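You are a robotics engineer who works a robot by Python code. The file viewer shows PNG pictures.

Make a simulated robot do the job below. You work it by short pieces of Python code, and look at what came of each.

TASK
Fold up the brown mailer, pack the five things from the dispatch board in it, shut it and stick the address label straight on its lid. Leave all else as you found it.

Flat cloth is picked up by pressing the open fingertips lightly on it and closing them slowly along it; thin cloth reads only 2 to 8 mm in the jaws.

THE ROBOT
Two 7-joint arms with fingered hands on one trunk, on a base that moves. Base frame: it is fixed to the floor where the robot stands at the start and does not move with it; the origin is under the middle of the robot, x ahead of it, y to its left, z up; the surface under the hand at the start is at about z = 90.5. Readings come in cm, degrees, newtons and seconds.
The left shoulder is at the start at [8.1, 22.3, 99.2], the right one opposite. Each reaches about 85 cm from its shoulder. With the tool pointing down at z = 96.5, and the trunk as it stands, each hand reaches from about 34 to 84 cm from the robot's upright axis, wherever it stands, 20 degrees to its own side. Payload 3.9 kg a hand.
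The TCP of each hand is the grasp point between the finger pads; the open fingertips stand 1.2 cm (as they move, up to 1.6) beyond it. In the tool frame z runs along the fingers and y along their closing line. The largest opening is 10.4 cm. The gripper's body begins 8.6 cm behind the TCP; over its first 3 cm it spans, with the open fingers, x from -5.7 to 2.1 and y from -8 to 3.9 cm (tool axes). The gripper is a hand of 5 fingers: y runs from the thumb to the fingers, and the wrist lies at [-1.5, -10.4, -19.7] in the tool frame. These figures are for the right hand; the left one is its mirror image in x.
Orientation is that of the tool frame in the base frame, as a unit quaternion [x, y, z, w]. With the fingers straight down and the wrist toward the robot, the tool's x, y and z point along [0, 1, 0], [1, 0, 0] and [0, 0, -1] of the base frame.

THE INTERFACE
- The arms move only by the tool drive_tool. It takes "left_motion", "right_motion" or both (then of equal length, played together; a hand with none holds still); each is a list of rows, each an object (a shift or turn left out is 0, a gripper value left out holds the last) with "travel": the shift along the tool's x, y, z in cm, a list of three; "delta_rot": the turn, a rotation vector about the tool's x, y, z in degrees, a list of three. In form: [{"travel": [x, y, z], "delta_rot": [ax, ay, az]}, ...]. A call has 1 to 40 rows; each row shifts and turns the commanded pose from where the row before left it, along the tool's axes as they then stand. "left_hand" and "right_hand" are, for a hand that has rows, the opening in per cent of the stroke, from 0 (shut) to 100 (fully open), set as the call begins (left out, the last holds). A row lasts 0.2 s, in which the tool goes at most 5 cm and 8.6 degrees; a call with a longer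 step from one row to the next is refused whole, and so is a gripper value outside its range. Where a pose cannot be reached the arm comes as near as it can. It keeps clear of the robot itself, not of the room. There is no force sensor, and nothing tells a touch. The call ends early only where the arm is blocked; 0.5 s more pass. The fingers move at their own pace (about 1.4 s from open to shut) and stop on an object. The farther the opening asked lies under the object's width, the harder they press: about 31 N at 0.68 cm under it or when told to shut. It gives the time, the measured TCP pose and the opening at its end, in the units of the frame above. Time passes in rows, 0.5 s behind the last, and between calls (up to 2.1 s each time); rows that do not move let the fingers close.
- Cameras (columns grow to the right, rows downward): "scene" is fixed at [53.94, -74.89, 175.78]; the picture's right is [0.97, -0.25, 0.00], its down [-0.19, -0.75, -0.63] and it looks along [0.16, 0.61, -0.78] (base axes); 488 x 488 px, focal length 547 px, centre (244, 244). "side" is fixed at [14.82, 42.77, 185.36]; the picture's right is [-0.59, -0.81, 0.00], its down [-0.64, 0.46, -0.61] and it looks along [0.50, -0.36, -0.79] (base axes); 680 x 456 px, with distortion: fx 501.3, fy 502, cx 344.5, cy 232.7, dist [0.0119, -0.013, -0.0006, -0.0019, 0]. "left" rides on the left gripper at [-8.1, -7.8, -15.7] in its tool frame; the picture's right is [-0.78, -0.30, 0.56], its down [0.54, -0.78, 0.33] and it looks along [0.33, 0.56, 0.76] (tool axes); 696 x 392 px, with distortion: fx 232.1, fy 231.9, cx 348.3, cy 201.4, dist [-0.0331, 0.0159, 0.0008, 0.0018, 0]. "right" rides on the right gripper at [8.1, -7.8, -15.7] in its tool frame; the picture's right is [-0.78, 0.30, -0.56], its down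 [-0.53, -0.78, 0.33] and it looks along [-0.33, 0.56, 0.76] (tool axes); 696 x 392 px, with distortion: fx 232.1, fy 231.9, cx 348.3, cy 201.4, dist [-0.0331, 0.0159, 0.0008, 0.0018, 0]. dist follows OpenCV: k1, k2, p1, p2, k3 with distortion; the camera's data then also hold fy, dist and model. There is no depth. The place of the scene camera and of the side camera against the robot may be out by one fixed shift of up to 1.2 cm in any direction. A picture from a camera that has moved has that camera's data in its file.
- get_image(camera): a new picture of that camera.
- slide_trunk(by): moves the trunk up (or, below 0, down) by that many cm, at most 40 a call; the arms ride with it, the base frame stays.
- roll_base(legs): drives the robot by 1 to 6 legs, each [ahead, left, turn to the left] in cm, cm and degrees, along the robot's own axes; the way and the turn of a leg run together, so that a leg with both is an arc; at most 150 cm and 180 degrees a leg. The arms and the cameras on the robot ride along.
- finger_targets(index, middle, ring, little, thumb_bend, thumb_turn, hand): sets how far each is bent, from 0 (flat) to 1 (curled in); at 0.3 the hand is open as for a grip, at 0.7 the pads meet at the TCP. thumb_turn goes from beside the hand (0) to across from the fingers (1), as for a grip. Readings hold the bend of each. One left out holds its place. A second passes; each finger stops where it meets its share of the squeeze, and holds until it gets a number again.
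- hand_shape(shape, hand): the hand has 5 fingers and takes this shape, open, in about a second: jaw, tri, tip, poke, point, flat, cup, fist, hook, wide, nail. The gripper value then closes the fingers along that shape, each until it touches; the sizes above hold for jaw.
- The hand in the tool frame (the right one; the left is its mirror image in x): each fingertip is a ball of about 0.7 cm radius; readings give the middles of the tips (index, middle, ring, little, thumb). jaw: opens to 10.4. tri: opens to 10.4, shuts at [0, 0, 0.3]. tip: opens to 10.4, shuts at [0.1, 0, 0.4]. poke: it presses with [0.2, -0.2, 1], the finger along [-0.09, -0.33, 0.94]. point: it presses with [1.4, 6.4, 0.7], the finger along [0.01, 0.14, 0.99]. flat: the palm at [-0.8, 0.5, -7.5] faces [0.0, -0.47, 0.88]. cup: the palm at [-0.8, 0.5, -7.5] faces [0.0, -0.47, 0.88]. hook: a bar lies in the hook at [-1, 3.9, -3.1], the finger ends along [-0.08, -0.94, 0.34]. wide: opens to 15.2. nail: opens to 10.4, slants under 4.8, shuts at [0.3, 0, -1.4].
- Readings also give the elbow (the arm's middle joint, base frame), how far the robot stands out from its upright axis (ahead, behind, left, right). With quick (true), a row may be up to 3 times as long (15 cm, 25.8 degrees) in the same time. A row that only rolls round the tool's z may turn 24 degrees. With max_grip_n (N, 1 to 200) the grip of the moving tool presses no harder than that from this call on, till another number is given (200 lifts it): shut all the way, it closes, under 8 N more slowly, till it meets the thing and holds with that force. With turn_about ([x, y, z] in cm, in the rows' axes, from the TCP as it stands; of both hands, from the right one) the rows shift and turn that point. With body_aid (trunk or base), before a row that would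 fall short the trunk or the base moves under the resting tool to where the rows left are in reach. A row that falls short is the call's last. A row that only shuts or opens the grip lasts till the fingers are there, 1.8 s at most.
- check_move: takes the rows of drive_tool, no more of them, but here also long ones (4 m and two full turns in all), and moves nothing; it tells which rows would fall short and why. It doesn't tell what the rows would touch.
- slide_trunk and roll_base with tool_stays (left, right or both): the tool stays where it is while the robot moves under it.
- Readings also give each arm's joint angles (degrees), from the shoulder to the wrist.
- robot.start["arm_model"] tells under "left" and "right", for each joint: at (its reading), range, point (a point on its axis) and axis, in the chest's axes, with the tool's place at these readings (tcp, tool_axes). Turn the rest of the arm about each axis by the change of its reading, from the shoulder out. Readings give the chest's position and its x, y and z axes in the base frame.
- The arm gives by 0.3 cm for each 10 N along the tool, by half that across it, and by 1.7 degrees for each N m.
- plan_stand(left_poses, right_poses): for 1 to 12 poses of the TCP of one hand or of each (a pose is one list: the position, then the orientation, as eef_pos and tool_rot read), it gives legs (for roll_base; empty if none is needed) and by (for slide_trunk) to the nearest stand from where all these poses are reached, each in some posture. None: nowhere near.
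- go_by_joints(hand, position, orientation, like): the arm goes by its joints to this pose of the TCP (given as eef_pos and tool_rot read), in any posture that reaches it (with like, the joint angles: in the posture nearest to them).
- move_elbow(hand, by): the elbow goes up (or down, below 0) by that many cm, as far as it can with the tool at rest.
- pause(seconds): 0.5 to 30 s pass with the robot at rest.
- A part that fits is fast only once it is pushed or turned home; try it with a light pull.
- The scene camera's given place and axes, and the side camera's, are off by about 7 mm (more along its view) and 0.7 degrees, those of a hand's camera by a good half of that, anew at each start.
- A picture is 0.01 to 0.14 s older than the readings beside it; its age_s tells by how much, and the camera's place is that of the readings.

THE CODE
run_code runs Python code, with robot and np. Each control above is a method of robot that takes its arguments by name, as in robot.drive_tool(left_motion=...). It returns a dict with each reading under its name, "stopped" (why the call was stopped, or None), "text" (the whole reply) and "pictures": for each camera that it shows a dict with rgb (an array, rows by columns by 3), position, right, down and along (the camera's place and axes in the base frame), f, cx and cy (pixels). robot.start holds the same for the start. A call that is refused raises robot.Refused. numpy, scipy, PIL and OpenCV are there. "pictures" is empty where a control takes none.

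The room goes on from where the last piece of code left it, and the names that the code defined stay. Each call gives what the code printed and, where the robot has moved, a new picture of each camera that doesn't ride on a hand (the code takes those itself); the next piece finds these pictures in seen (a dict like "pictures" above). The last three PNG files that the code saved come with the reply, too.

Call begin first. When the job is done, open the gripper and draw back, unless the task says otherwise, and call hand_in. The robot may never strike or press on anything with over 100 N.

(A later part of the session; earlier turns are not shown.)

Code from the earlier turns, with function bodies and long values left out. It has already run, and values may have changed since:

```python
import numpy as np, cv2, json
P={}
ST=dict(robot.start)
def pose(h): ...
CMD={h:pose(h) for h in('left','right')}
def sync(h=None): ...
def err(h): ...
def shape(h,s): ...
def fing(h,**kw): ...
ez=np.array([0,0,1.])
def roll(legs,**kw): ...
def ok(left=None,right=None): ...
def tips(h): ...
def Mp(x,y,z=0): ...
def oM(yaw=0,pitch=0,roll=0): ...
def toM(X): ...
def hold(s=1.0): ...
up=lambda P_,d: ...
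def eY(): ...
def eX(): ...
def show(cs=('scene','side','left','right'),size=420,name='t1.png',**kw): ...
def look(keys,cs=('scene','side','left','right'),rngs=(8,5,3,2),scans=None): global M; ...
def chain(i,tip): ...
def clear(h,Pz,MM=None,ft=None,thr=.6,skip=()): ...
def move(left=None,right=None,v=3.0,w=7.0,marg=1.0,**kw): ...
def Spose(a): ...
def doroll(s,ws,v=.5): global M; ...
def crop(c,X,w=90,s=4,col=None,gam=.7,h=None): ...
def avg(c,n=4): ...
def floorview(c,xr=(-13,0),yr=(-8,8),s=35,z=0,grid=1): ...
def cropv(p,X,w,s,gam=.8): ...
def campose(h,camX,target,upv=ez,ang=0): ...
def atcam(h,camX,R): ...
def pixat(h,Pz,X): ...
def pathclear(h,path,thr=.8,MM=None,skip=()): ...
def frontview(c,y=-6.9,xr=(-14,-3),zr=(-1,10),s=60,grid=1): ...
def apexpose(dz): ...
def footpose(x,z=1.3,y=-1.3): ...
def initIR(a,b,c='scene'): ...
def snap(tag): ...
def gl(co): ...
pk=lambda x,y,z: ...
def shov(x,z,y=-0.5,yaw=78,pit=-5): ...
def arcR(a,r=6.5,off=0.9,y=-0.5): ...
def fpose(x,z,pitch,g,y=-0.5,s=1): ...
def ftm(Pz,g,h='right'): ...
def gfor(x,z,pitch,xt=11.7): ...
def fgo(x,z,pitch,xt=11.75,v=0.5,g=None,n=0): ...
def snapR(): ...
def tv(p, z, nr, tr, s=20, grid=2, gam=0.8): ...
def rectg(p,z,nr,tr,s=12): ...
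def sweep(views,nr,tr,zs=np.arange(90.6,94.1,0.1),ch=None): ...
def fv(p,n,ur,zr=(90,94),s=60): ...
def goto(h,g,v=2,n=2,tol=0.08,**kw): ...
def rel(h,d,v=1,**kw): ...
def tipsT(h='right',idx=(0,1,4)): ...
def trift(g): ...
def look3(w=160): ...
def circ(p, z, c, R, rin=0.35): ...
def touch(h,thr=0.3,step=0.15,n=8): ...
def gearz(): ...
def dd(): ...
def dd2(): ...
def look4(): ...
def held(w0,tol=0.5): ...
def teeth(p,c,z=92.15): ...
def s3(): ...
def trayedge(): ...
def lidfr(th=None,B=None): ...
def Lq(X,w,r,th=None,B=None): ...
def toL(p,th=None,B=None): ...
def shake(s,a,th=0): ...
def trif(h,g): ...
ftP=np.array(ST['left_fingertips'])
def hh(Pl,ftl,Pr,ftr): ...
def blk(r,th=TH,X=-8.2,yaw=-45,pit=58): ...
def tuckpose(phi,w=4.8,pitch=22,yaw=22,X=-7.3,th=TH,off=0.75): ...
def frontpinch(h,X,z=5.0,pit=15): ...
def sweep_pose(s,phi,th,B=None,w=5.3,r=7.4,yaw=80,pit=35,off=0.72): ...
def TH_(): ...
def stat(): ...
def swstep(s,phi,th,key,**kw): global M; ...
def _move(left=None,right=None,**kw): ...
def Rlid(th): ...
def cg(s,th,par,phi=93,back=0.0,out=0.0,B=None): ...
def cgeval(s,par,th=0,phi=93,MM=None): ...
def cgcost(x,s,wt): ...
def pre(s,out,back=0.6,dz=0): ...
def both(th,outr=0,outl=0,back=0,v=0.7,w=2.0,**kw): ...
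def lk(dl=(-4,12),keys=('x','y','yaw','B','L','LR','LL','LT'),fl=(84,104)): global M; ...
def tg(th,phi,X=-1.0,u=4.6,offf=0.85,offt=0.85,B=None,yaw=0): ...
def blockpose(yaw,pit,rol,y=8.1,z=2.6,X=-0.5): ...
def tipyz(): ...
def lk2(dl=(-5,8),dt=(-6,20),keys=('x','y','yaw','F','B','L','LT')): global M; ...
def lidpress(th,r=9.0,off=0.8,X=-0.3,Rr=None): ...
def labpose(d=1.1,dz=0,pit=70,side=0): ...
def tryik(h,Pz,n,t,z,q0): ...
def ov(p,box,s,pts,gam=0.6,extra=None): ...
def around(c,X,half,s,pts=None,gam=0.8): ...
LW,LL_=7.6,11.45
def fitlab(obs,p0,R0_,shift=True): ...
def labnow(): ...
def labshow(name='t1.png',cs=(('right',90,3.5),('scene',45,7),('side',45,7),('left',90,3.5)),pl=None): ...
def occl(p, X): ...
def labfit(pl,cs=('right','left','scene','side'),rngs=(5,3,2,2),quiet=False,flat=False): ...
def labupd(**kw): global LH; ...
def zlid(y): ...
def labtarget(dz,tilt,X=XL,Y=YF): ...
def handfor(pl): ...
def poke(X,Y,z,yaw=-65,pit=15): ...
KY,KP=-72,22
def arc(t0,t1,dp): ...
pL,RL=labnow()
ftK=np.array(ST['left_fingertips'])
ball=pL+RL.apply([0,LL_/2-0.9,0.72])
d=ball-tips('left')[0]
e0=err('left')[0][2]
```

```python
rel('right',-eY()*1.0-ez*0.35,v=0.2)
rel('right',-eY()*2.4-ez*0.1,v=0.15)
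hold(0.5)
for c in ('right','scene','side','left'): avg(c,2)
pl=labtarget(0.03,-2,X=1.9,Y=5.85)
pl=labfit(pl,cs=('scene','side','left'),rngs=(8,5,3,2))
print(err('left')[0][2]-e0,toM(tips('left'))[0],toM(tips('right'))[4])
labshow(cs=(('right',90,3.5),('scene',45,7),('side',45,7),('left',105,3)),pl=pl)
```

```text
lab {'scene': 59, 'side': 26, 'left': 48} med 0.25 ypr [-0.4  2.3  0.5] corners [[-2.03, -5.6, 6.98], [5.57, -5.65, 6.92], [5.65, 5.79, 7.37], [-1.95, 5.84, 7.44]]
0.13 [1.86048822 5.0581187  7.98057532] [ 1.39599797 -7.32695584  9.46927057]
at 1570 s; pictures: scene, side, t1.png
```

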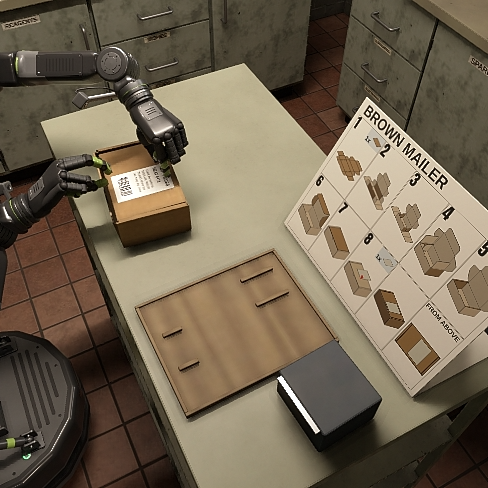

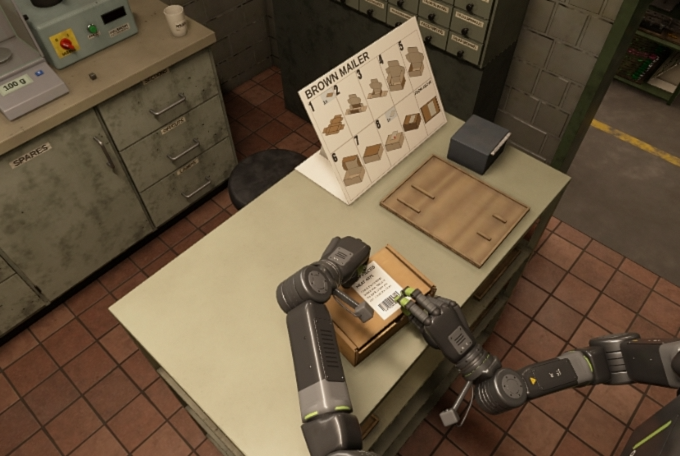

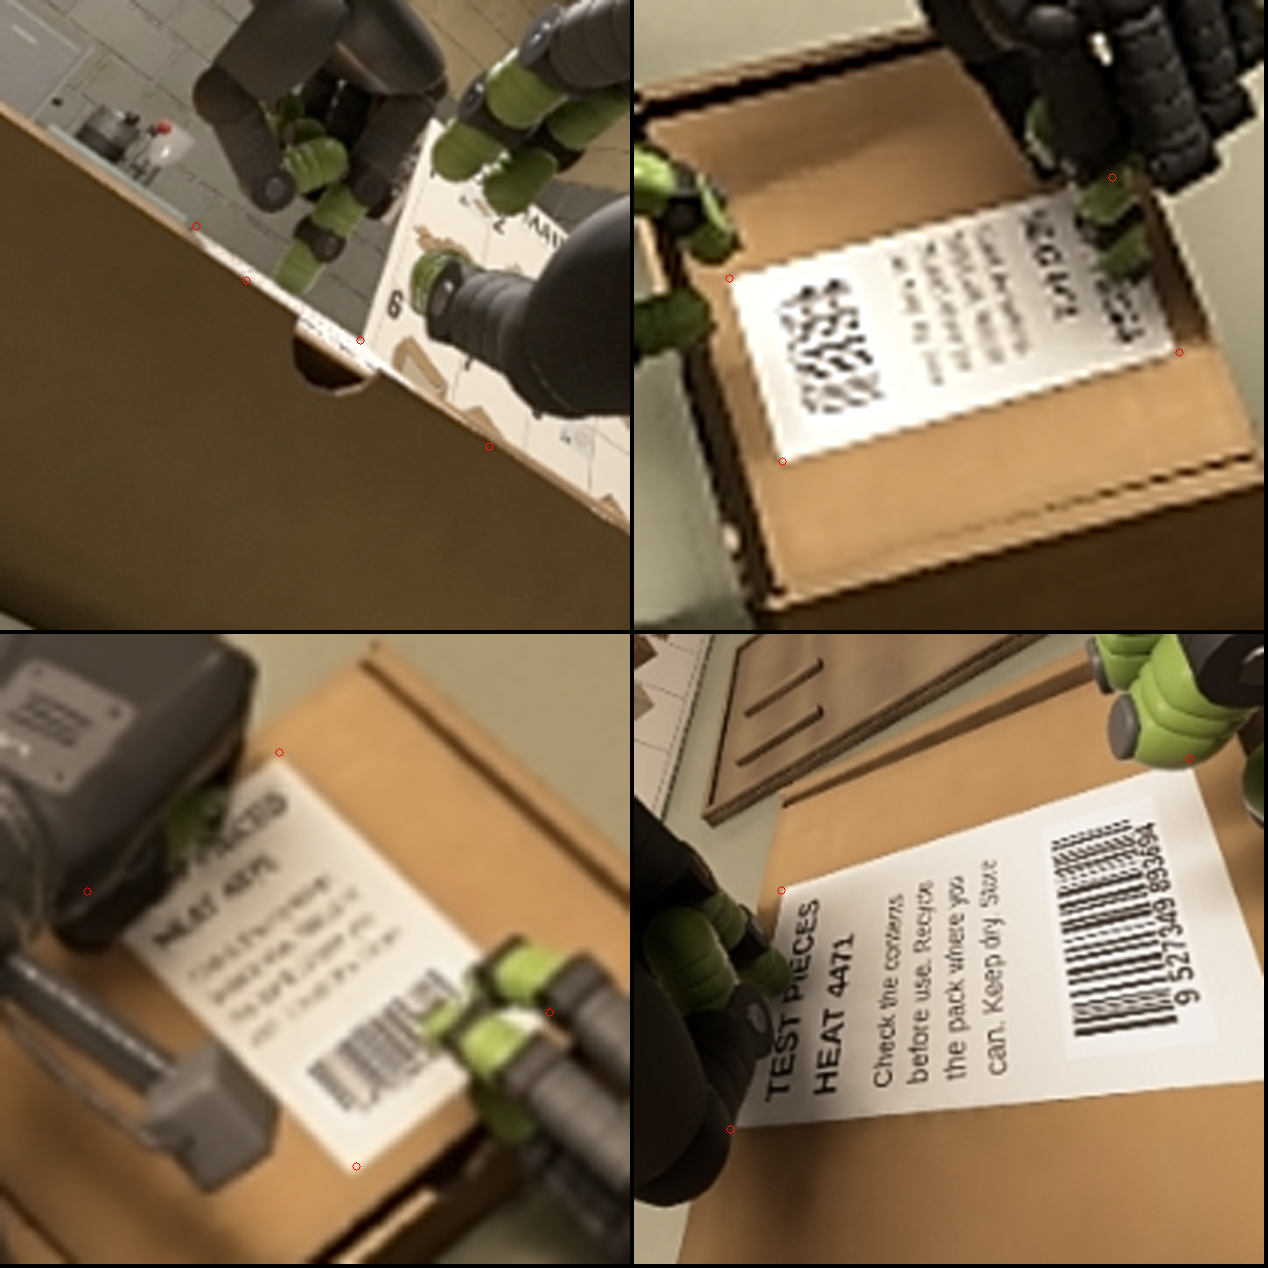

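```python
move(right=[(CMD['right'][0]-eY()*3+ez*2,CMD['right'][1]),(Mp(16,-13,16),oM(15,55,0))],v=2)
pL,RL=pl
def ptlab(x,y,dz): 
    b=pL+RL.apply([x,y,0])+ez*(0.7+dz); Rr=oM(KY,KP,0); return (b-Rr.apply(ftK[0]),Rr)
def pressat(x,y,d=0.45,t=0.8):
    move(left=ptlab(x,y,1.2),v=1.5,quiet=True); e=err('left')[0]
    g=ptlab(x,y,-d); move(left=(g[0]-e,g[1]),v=0.35,quiet=True); hold(t)
    e2=err('left')[0]; tp=RL.inv().apply(tips('left')[0]-pL)
    print((x,y),'give',round(e2[2]-e[2],2),'tip',tp.round(2),ST['left_bend'][0])
    rel('left',[0,0,1.6],v=0.8)
rel('left',[0,0,-0.2],v=0.3); hold(0.8); rel('left',[0,0,1.6],v=0.6)
pressat(0,0); pressat(0,-4.3); pressat(0,2.5)
for c in ('right','scene','side','left'): avg(c,2)
pl2=labfit(pl,cs=('scene','side','left','right'),rngs=(4,3,2))
labshow(cs=(('right',90,3.5),('scene',45,7),('side',45,7),('left',105,3)),pl=pl2)
```

```text
right [ 43.36  -3.92 105.03] err [ 0.75  5.78 -1.77] 8.6 w 1.81 q [ 14  44 -44 144 -46 -63  68]
WARN right [ 0.75  5.78 -1.77] 8.6 | clock: 1571.8 left_eef_pos: [59.55, 6.12, 99.02] left_tool_rot: [0.962, 0.196, 0.038, 0.186] left_width: 0.0 left_shape: poke left_bend: [0.71, 0.93, 0.95, 0.96, 1.0, 1.0] left_fingertips: [[-0.16, -0
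(0, 0) give 0.17 tip [0.27 0.08 0.46] 0.71
(0, -4.3) give 0.24 tip [ 0.17 -4.39  0.63] 0.71
(0, 2.5) give 0.22 tip [0.3  2.54 0.52] 0.71
lab {'scene': 68, 'side': 29, 'left': 25, 'right': 69} med 0.23 ypr [-0.9  2.4 -0. ] corners [[-2.12, -5.54, 6.91], [5.48, -5.65, 6.91], [5.66, 5.79, 7.39], [-1.94, 5.9, 7.39]]
at 1588 s; pictures: scene, side, t1.png
```

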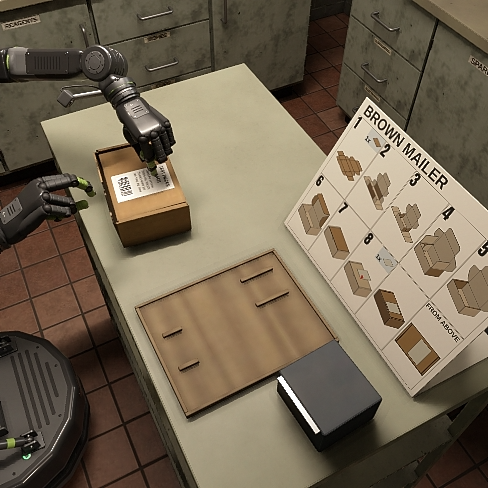

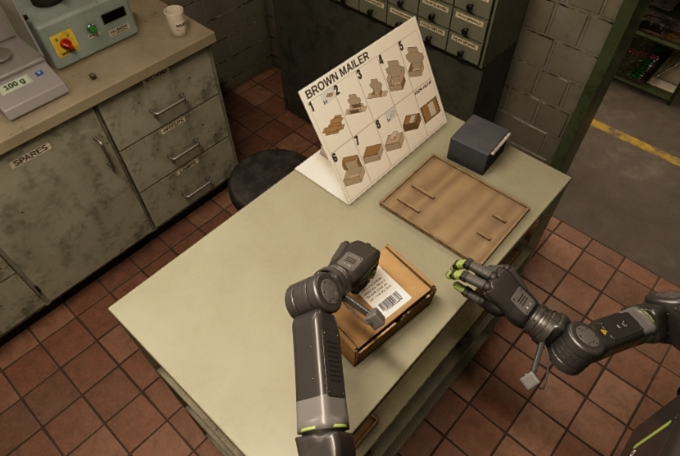

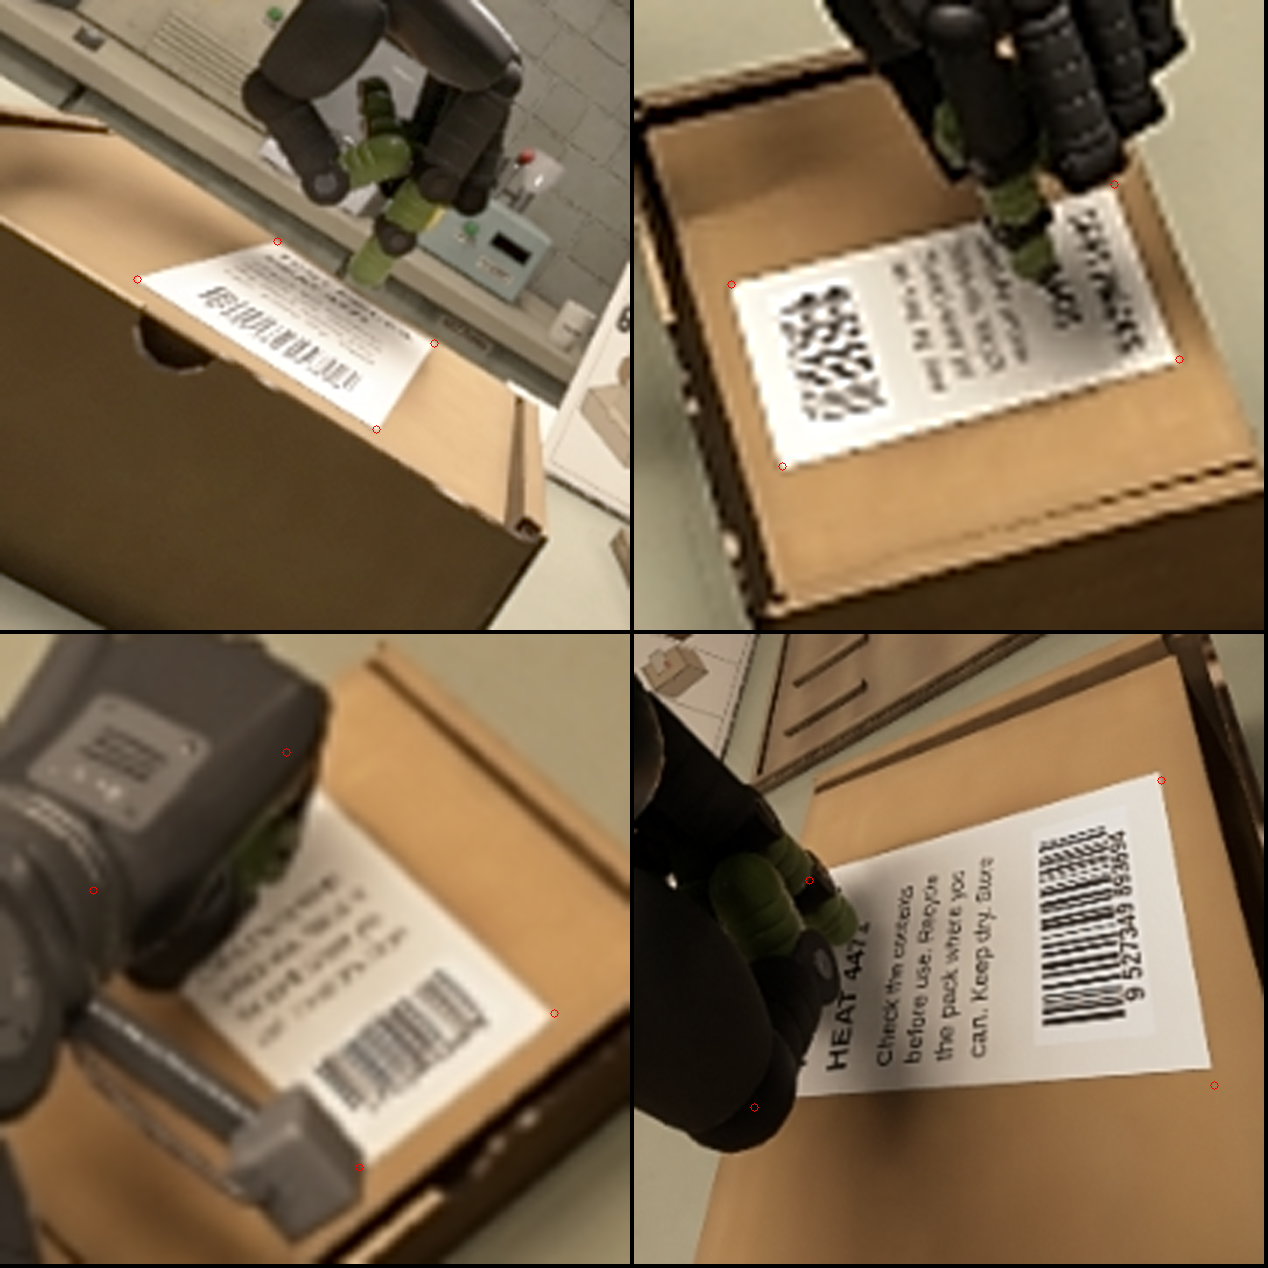

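```python
sync('right')
pL,RL=pl
for x,y in ((-2.7,4.6),(-2.7,2.2),(-2.7,0),(-2.7,-2.2),(-2.7,-4.6),(0,-2.2),(2.5,-4.6),(2.5,-2.2),(2.5,0),(2.5,2.2),(2.5,4.6),(0,4.6)):
    pressat(x,y,d=0.55,t=0.8)
pressat(0,0,d=0.65,t=2.0)
rel('left',-eX()*6+ez*3,v=1.5)
look(['x','y','yaw','F','B','L'],rngs=(3,2))
for c in ('right','scene','side','left'): avg(c,2)
pl2=labfit(pl,cs=('scene','side','left','right'),rngs=(4,3,2))
labshow(cs=(('right',90,3.5),('scene',45,7),('side',45,7),('left',105,3)),pl=pl2)
```

```text
(-2.7, 4.6) give 0.34 tip [-2.54  4.51  0.56] 0.71
(-2.7, 2.2) give 0.23 tip [-2.36  2.06  0.51] 0.71
(-2.7, 0) give 0.46 tip [-2.47 -0.03  0.71] 0.71
(-2.7, -2.2) give 0.2 tip [-2.42 -2.1   0.43] 0.71
(-2.7, -4.6) give 0.32 tip [-2.48 -4.65  0.48] 0.71
(0, -2.2) give 0.3 tip [-0.09 -2.16  0.47] 0.71
(2.5, -4.6) give 0.31 tip [ 2.47 -4.6   0.52] 0.71
(2.5, -2.2) give 0.34 tip [ 2.52 -2.15  0.63] 0.71
(2.5, 0) give 0.52 tip [2.63 0.25 0.73] 0.71
(2.5, 2.2) give 0.42 tip [2.72 2.36 0.77] 0.71
(2.5, 4.6) give 0.39 tip [2.64 4.61 0.57] 0.71
(0, 4.6) give 0.25 tip [0.12 4.44 0.41] 0.71
(0, 0) give 0.48 tip [0.2  0.01 0.61] 0.71
fit 1040 0.49 {'x': 54.16, 'y': 7.39, 'yaw': 4.9, 'F': 85.9, 'B': 91.6, 'L': 90.6}
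lab {'scene': 72, 'side': 52, 'left': 53, 'right': 72} med 0.26 ypr [-0.7  2.6  0.3] corners [[-2.03, -5.61, 6.96], [5.57, -5.7, 6.92], [5.7, 5.74, 7.44], [-1.89, 5.82, 7.48]]
at 1645 s; pictures: scene, side, t1.png
```

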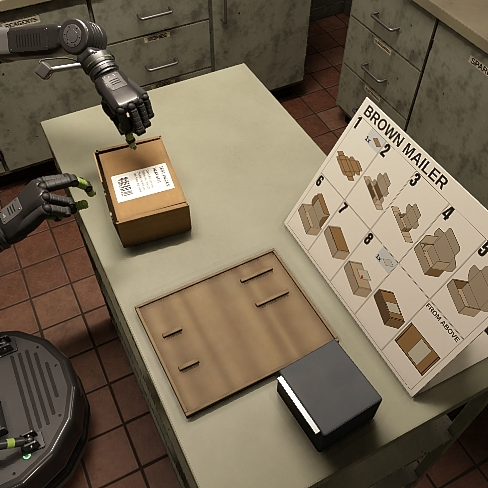

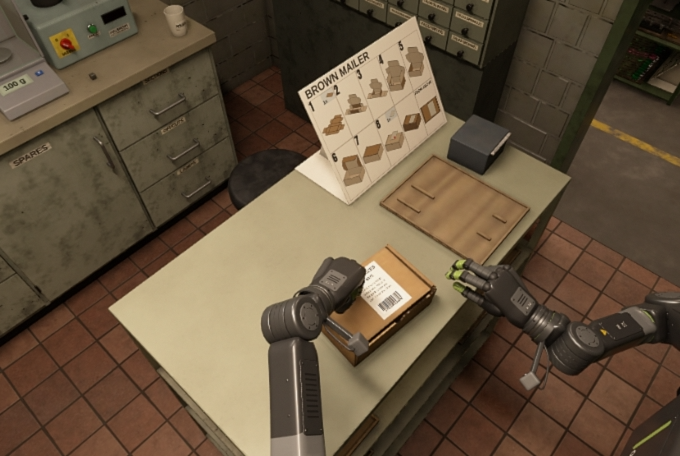

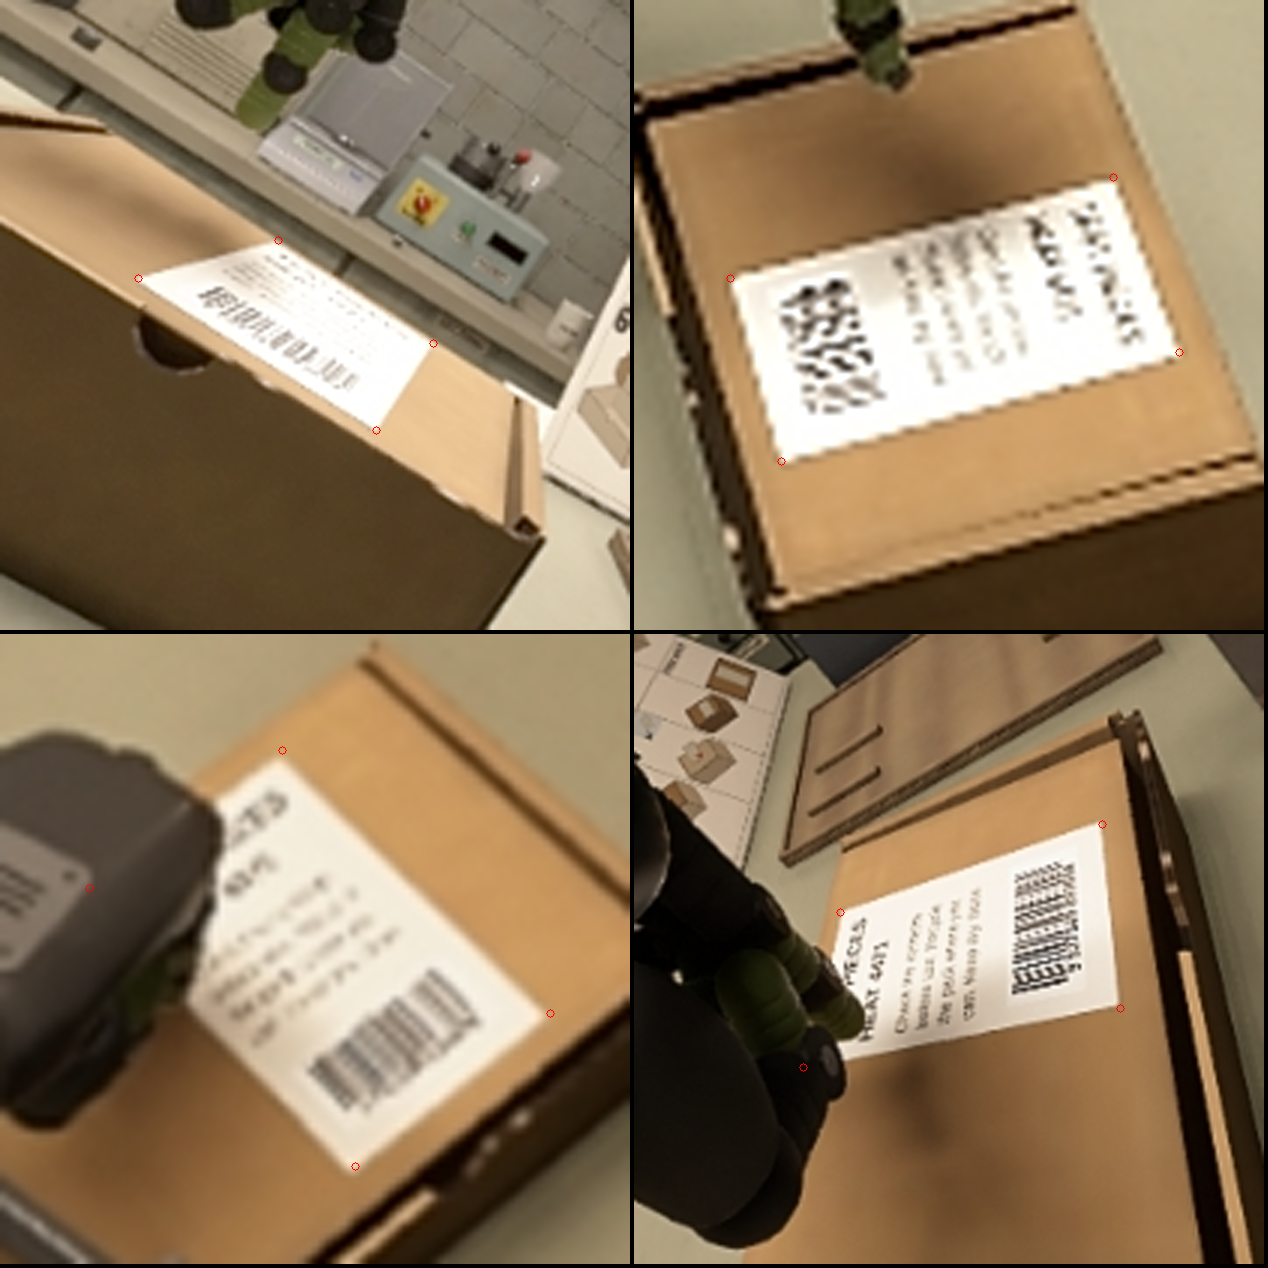

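```python
pL,RL=pl2
def padpose(x,y,dz,pit,yaw=-80):
    Rr=oM(yaw,pit,0); return (pL+RL.apply([x,y,0])+ez*(0.7+dz)-Rr.apply(ftK[0]),Rr)
for pit in (25,30,35,40):
    print(pit,clear('left',padpose(0,0,-0.3,pit),ft=ftK,thr=1.2))
ftp=ftP.copy(); 
for pit in (25,35,45):
    Rr=oM(-80,pit,0); Pz=(pL+ez*0.4-Rr.apply(ftp[0]),Rr); print('point',pit,clear('left',Pz,ft=ftp,thr=1.2))
print(ftP, np.array(chain(0,ftK[0]*[-1,1,1])).round(1))
```

```text
25 {'L': ('idx2', -0.3)}
30 {'L': ('idx2', -0.3)}
35 {'L': ('idx2', -0.3)}
40 {'L': ('idx2', -0.3)}
point 25 {'L': ('idx2', -0.3)}
point 35 {'L': ('ring1', -0.8), 'FL': ('thumb0', 1.1), 'LL': ('thumb0', 0.6), 'SL': ('thumb0', 0.9), 'PL': ('thumb0', 0.4), 'IL': ('thumb0', 0.4)}
point 45 {'L': ('thumb0', -1.2), 'FL': ('thumb0', -0.1), 'BL': ('lit2', 1.1), 'LL': ('thumb0', -0.9), 'SL': ('thumb0', -0.7), 'PL': ('thumb0', -1.0), 'IL': ('thumb0', -0.9)}
[[-1.42  6.23  0.04]
 [ 1.02 -0.64 -5.76]
 [ 2.54 -1.04 -6.18]
 [ 3.71 -1.   -6.65]
 [-1.84  3.05 -2.61]] [[ 0.8  2.3 -8.7]
 [ 0.5  2.3 -4.1]
 [ 0.3  1.3 -1.5]
 [ 0.2 -0.1  0.3]]
at 1645 s; pictures: none, as the robot has not moved
```

```python
rel('left',ez*9-eX()*5,v=2)
shape('left','flat'); ftF=np.array(ST['left_fingertips']); print(ftF)
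ch_=np.array(chain(1,ftF[1]*[-1,1,1])); dd=ch_[3]-ch_[2]; print('distal dir',dd/np.linalg.norm(dd))
def flatpose(x,y,dz,pit,yaw=-80,rol=0):
    Rr=oM(yaw,pit,rol); return (pL+RL.apply([x,y,0])+ez*(0.7+dz)-Rr.apply(ftF[1]),Rr)
for pit in (0,10,20,25):
    Pz=flatpose(0,0,-0.2,pit); print(pit,clear('left',Pz,ft=ftF,thr=1.5),toM(Pz[0]+Pz[1].apply(ftF)).round(1).tolist(),ok(left=[up(Pz,5),Pz]))
```

```text
[[-0.97  9.2  -1.91]
 [ 1.06  9.93 -1.28]
 [ 3.24  8.95 -1.51]
 [ 5.53  6.6  -2.72]
 [-4.37  5.34 -4.56]]
distal dir [0.00377782 0.56983962 0.82174725]
0 {'L': ('mid2', -0.2)} [[1.5, -2.1, 8.3], [1.8, 0.1, 7.7], [0.5, 2.0, 7.9], [-2.2, 3.9, 9.1], [-1.7, -6.1, 11.0]] True
10 {'L': ('ring2', -0.2)} [[1.4, -2.1, 8.2], [1.8, 0.1, 7.7], [0.5, 2.0, 7.8], [-2.4, 3.9, 8.5], [-2.2, -6.2, 10.1]] True
20 {'F': ('thumb1', 0.7), 'L': ('ring2', -0.4), 'LT': ('thumb1', 1.1), 'SL': ('thumb0', 1.4), 'PL': ('thumb0', 1.1), 'IL': ('thumb0', 1.2)} [[1.3, -2.1, 8.0], [1.8, 0.1, 7.7], [0.5, 2.0, 7.6], [-2.5, 3.8, 7.9], [-2.6, -6.2, 9.2]] True
25 {'F': ('thumb1', 0.1), 'L': ('ring2', -0.5), 'LT': ('thumb1', 0.4), 'FL': ('thumb0', 0.7), 'LL': ('thumb0', 0.6), 'SL': ('thumb0', 0.5), 'PL': ('thumb0', 0.1), 'IL': ('thumb0', 0.1)} [[1.3, -2.1, 8.0], [1.8, 0.1, 7.7], [0.5, 2.0, 7.5], [-2.5, 3.8, 7.6], [-2.7, -6.2, 8.7]] True
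at 1647 s; pictures: scene, side
```

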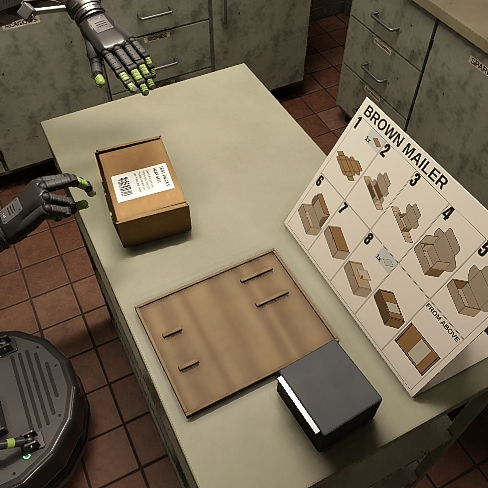

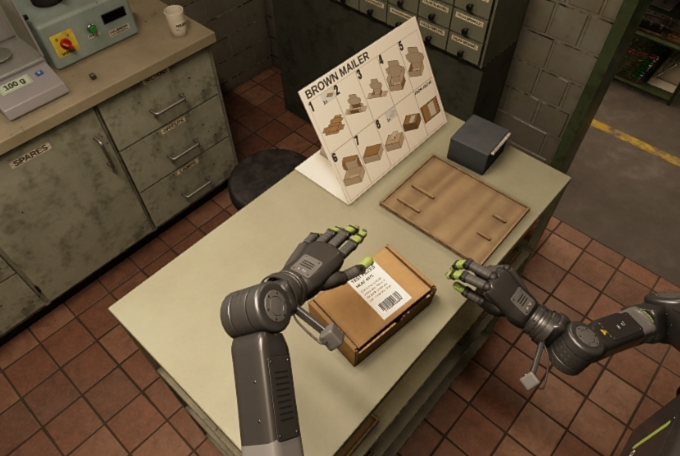

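```python
Pz=flatpose(0.7,-0.9,1.2,12)
move(left=up(Pz,4),v=2,quiet=True); print(goto('left',Pz,v=1)); e=err('left')[0]
rel('left',-ez*1.55,v=0.3); hold(0.6)
print(err('left')[0]-e,RL.inv().apply(tips('left')-pL).round(2)[:3])
rel('left',-eX()*0.9,v=0.15); hold(0.6)
print(err('left')[0]-e,RL.inv().apply(tips('left')-pL).round(2)[:3])
rel('left',ez*2,v=0.6); rel('left',ez*5-eX()*8,v=2)
look(['x','y','yaw','F','B','L'],rngs=(6,4,3,2))
for c in ('right','scene','side','left'): avg(c,2)
pl3=labfit(pl2,cs=('scene','side','left','right'),rngs=(7,5,3,2))
labshow(cs=(('right',90,3.5),('scene',45,7),('side',45,7),('left',105,3)),pl=pl3)
```

```text
[-0.1  -0.   -0.05]
[0.19 0.08 0.01] [[ 0.46 -3.03  1.61]
 [ 1.15 -0.56  1.11]
 [-0.31  1.39  1.26]]
[ 0.21 -0.07  0.03] [[-0.28 -3.04  1.62]
 [ 0.4  -0.57  1.13]
 [-1.06  1.38  1.28]]
fit 1045 0.49 {'x': 54.25, 'y': 7.4, 'yaw': 4.8, 'F': 85.4, 'B': 91.8, 'L': 90.0}
lab {'scene': 72, 'side': 65, 'left': 8, 'right': 63} med 0.28 ypr [-0.7  4.4  1. ] corners [[-2.15, -5.69, 6.71], [5.45, -5.78, 6.58], [5.59, 5.64, 7.46], [-2.0, 5.72, 7.59]]
at 1659 s; pictures: scene, side, t1.png
```

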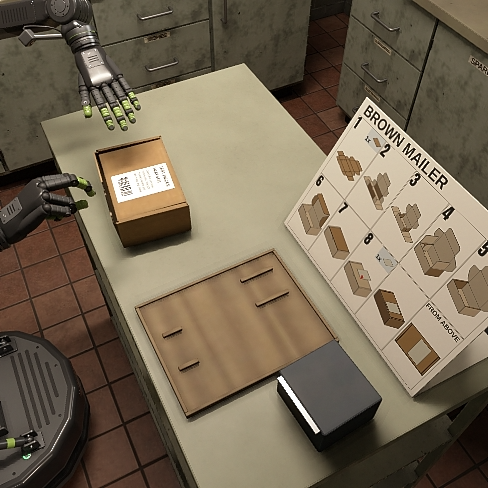

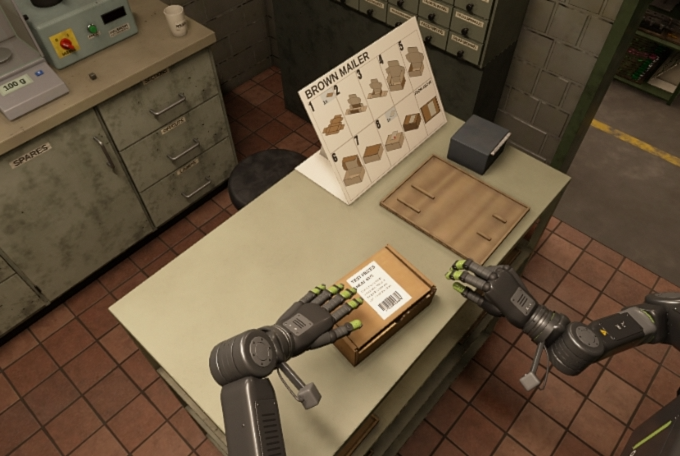

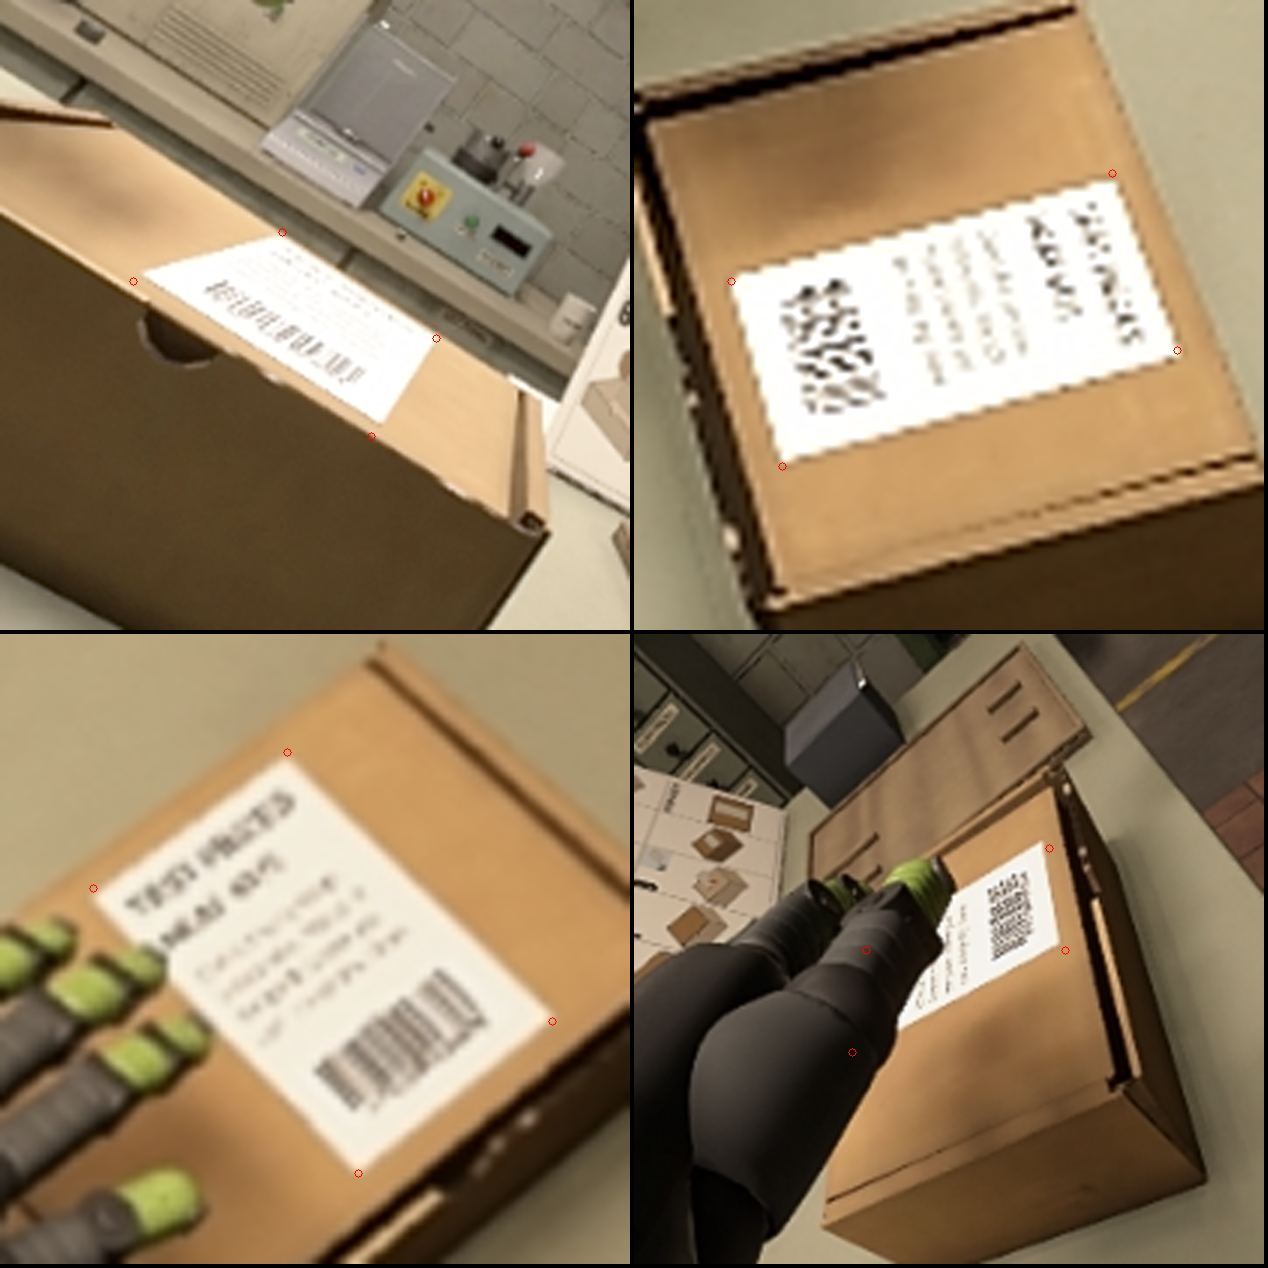

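```python
ftF=np.array(ST['left_fingertips']); print(ftF[:3])
Pz=flatpose(0.7,-0.9,1.2,10); print(clear('left',flatpose(0.7,-0.9,-0.4,10),ft=ftF,thr=1.0))
move(left=up(Pz,4),v=2,quiet=True); print(goto('left',Pz,v=1)); e=err('left')[0]
rel('left',-ez*1.6,v=0.3); hold(0.6)
print(err('left')[0]-e,RL.inv().apply(tips('left')-pL).round(2)[:3],ST['left_bend'])
avg('scene',3); s0=P['scene']['rgb'].copy()
rel('left',-eX()*0.9,v=0.15); hold(0.6)
print(err('left')[0]-e,RL.inv().apply(tips('left')-pL).round(2)[:3],ST['left_bend'])
rel('left',ez*2,v=0.6); rel('left',ez*6-eX()*13,v=2)
look(['x','y','yaw','F','B','L'],rngs=(6,4,3,2))
for c in ('right','scene','side','left'): avg(c,2)
pl3=labfit(pl2,cs=('scene','side','left','right'),rngs=(5,3,2))
labshow(cs=(('right',90,3.5),('scene',45,7),('side',45,7),('left',105,3)),pl=pl3)
```

```text
[[-1.21  9.62 -2.53]
 [ 1.11 10.65 -1.91]
 [ 3.29  9.66 -2.38]]
{'L': ('mid2', -0.5)}
[-0.1  -0.07 -0.11]
[0.05 0.19 0.08] [[-0.12 -3.4   0.83]
 [ 0.55 -0.94  0.45]
 [-0.87  1.03  0.48]] [0.0, 0.0, 0.0, 0.0, 0.7, 0.0]
[0.13 0.3  0.25] [[-1.13 -3.35  1.03]
 [-0.46 -1.02  0.64]
 [-1.87  1.08  0.67]] [0.0, 0.0, 0.0, 0.0, 0.7, 0.0]
fit 1065 0.5 {'x': 54.17, 'y': 7.42, 'yaw': 4.8, 'F': 85.6, 'B': 91.8, 'L': 90.3}
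lab {'scene': 72, 'side': 72, 'left': 32, 'right': 72} med 0.27 ypr [-0.6  2.4 -0.1] corners [[-2.12, -5.66, 6.98], [5.48, -5.73, 6.99], [5.59, 5.71, 7.47], [-2.01, 5.78, 7.47]]
at 1671 s; pictures: scene, side, t1.png
```

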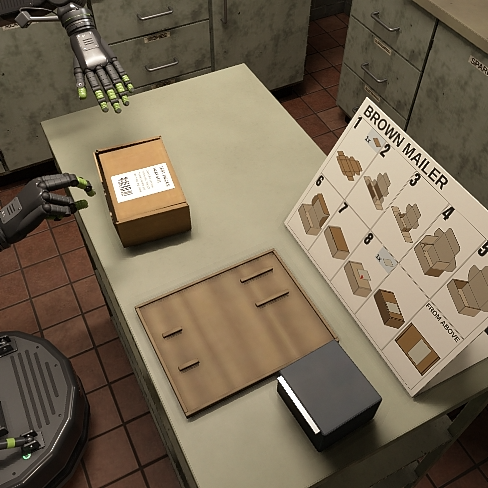

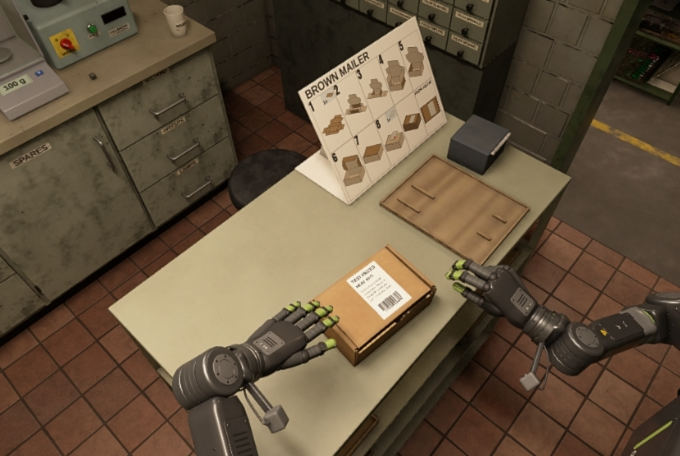

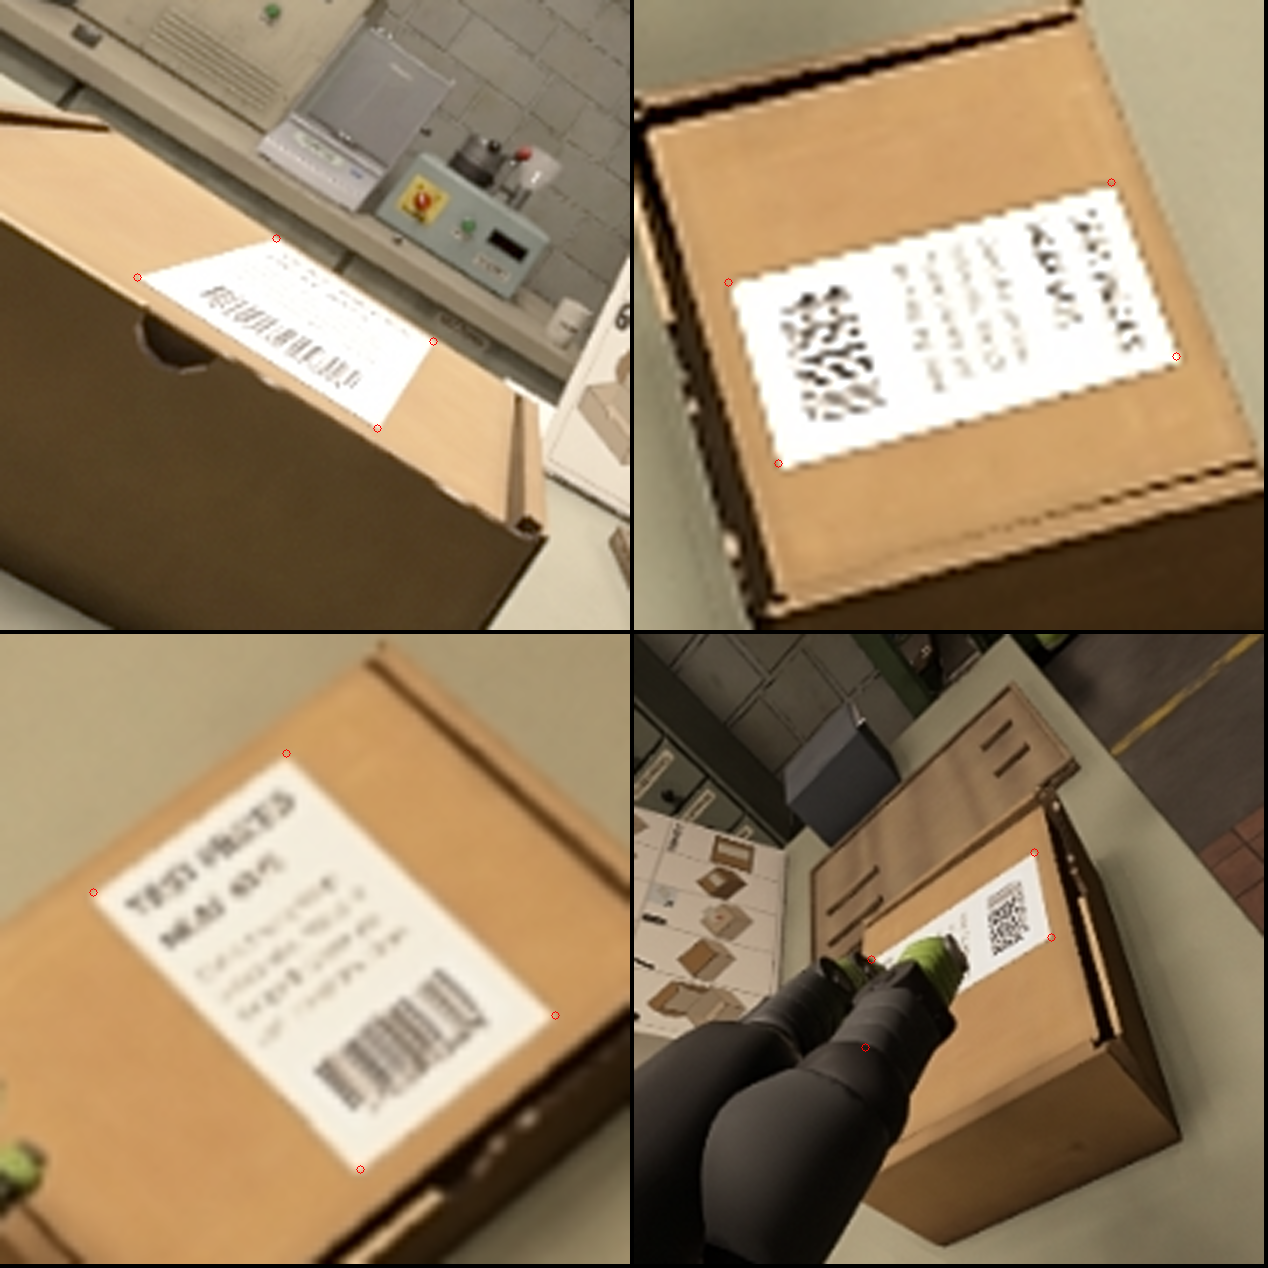

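```python
rel('left',ez*4,v=2)
roll([[-7,0,0]])
shape('right','poke'); hold(1.0); ftR=np.array(ST['right_fingertips'])
def wallpush(y,X=2.8,z=6.0,yaw=10,pit=55):
    Rr=oM(yaw,pit,0); return (Mp(X,y,z)-Rr.apply(ftR[0]),Rr)
def lidhold(dz,X=-5.0,y=0.0):
    Rr=oM(-70,10,0); return (Mp(X,y,zlid(y)+0.7+dz)-Rr.apply(ftF[1]),Rr)
print(toM(pose('right')[0]).round(1),toM(tips('left'))[1].round(1))
print(clear('right',wallpush(-8.3),ft=ftR,thr=1.5),clear('left',lidhold(0),ft=ftF,thr=1.0),hh(lidhold(0),ftF,wallpush(-7.6),ftR))
print(ok(right=[wallpush(-12,z=9),wallpush(-10),wallpush(-7.6)]),ok(left=[lidhold(5),lidhold(-0.4)]))
```

```text
None [-8.89, 0.96, 12.4]
[ 11.2 -18.7  14.2] [-10.8  -7.7  19.2]
{'F': ('idx2', 0.1), 'L': ('idx2', 1.0), 'LT': ('idx2', 0.8)} {'L': ('mid2', -0.0), 'PL': ('lit2', 0.8), 'IL': ('lit2', 0.8)} (8.3, 'idx2', 'idx2')
True True
at 1676 s; pictures: scene, side
```

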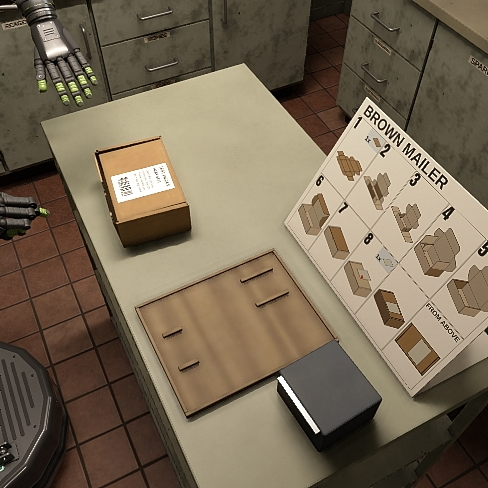

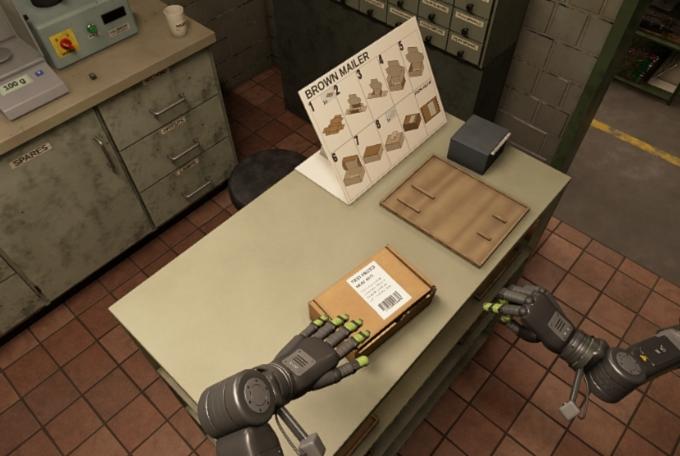

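```python
XW=-2.4
print(hh(lidhold(0,-3.4,1),ftF,wallpush(-7.6,X=XW),ftR),ok(right=[wallpush(-12,X=XW,z=9),wallpush(-7.6,X=XW)]),ok(left=[lidhold(5,-3.4,1),lidhold(-.4,-3.4,1)]))
move(left=lidhold(5,-3.4,1),right=wallpush(-12,X=XW,z=9),v=2,quiet=True)
print(goto('left',lidhold(1.2,-3.4,1),v=1)); print(goto('right',wallpush(-9.2,X=XW),v=1))
look(['x','y','yaw','F','B','L'],rngs=(3,2))
e=err('left')[0]; rel('left',-ez*1.7,v=0.3); print('left give',err('left')[0]-e)
er0=err('right')[0]
for d in (0.9,0.35,0.3):
    rel('right',eY()*d,v=0.2); hold(0.5)
    look(['x','y','yaw','F','B'],rngs=(3,2)); print(toM(tips('right'))[0].round(2),(err('right')[0]-er0).round(2))
show()
```

```text
(3.7, 'thumb2', 'idx1') True True
[ 0.02 -0.17 -0.15]
[ 0.04 -0.11 -0.01]
fit 819 0.49 {'x': 54.17, 'y': 7.39, 'yaw': 4.9, 'F': 85.6, 'B': 91.5, 'L': 91.1}
left give [-0.22 -0.03  0.  ]
fit 779 0.49 {'x': 54.19, 'y': 7.36, 'yaw': 4.9, 'F': 85.4, 'B': 91.6}
[-2.49 -8.5   5.96] [-0.08  0.12  0.07]
fit 766 0.47 {'x': 54.21, 'y': 7.38, 'yaw': 4.8, 'F': 86.5, 'B': 91.4}
[-2.54 -8.05  6.03] [-0.16  0.16 -0.03]
fit 776 0.49 {'x': 54.31, 'y': 7.42, 'yaw': 4.9, 'F': 87.7, 'B': 91.7}
[-2.41 -7.87  6.08] [-0.17  0.05  0.02]
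at 1691 s; pictures: scene, side, t1.png
```

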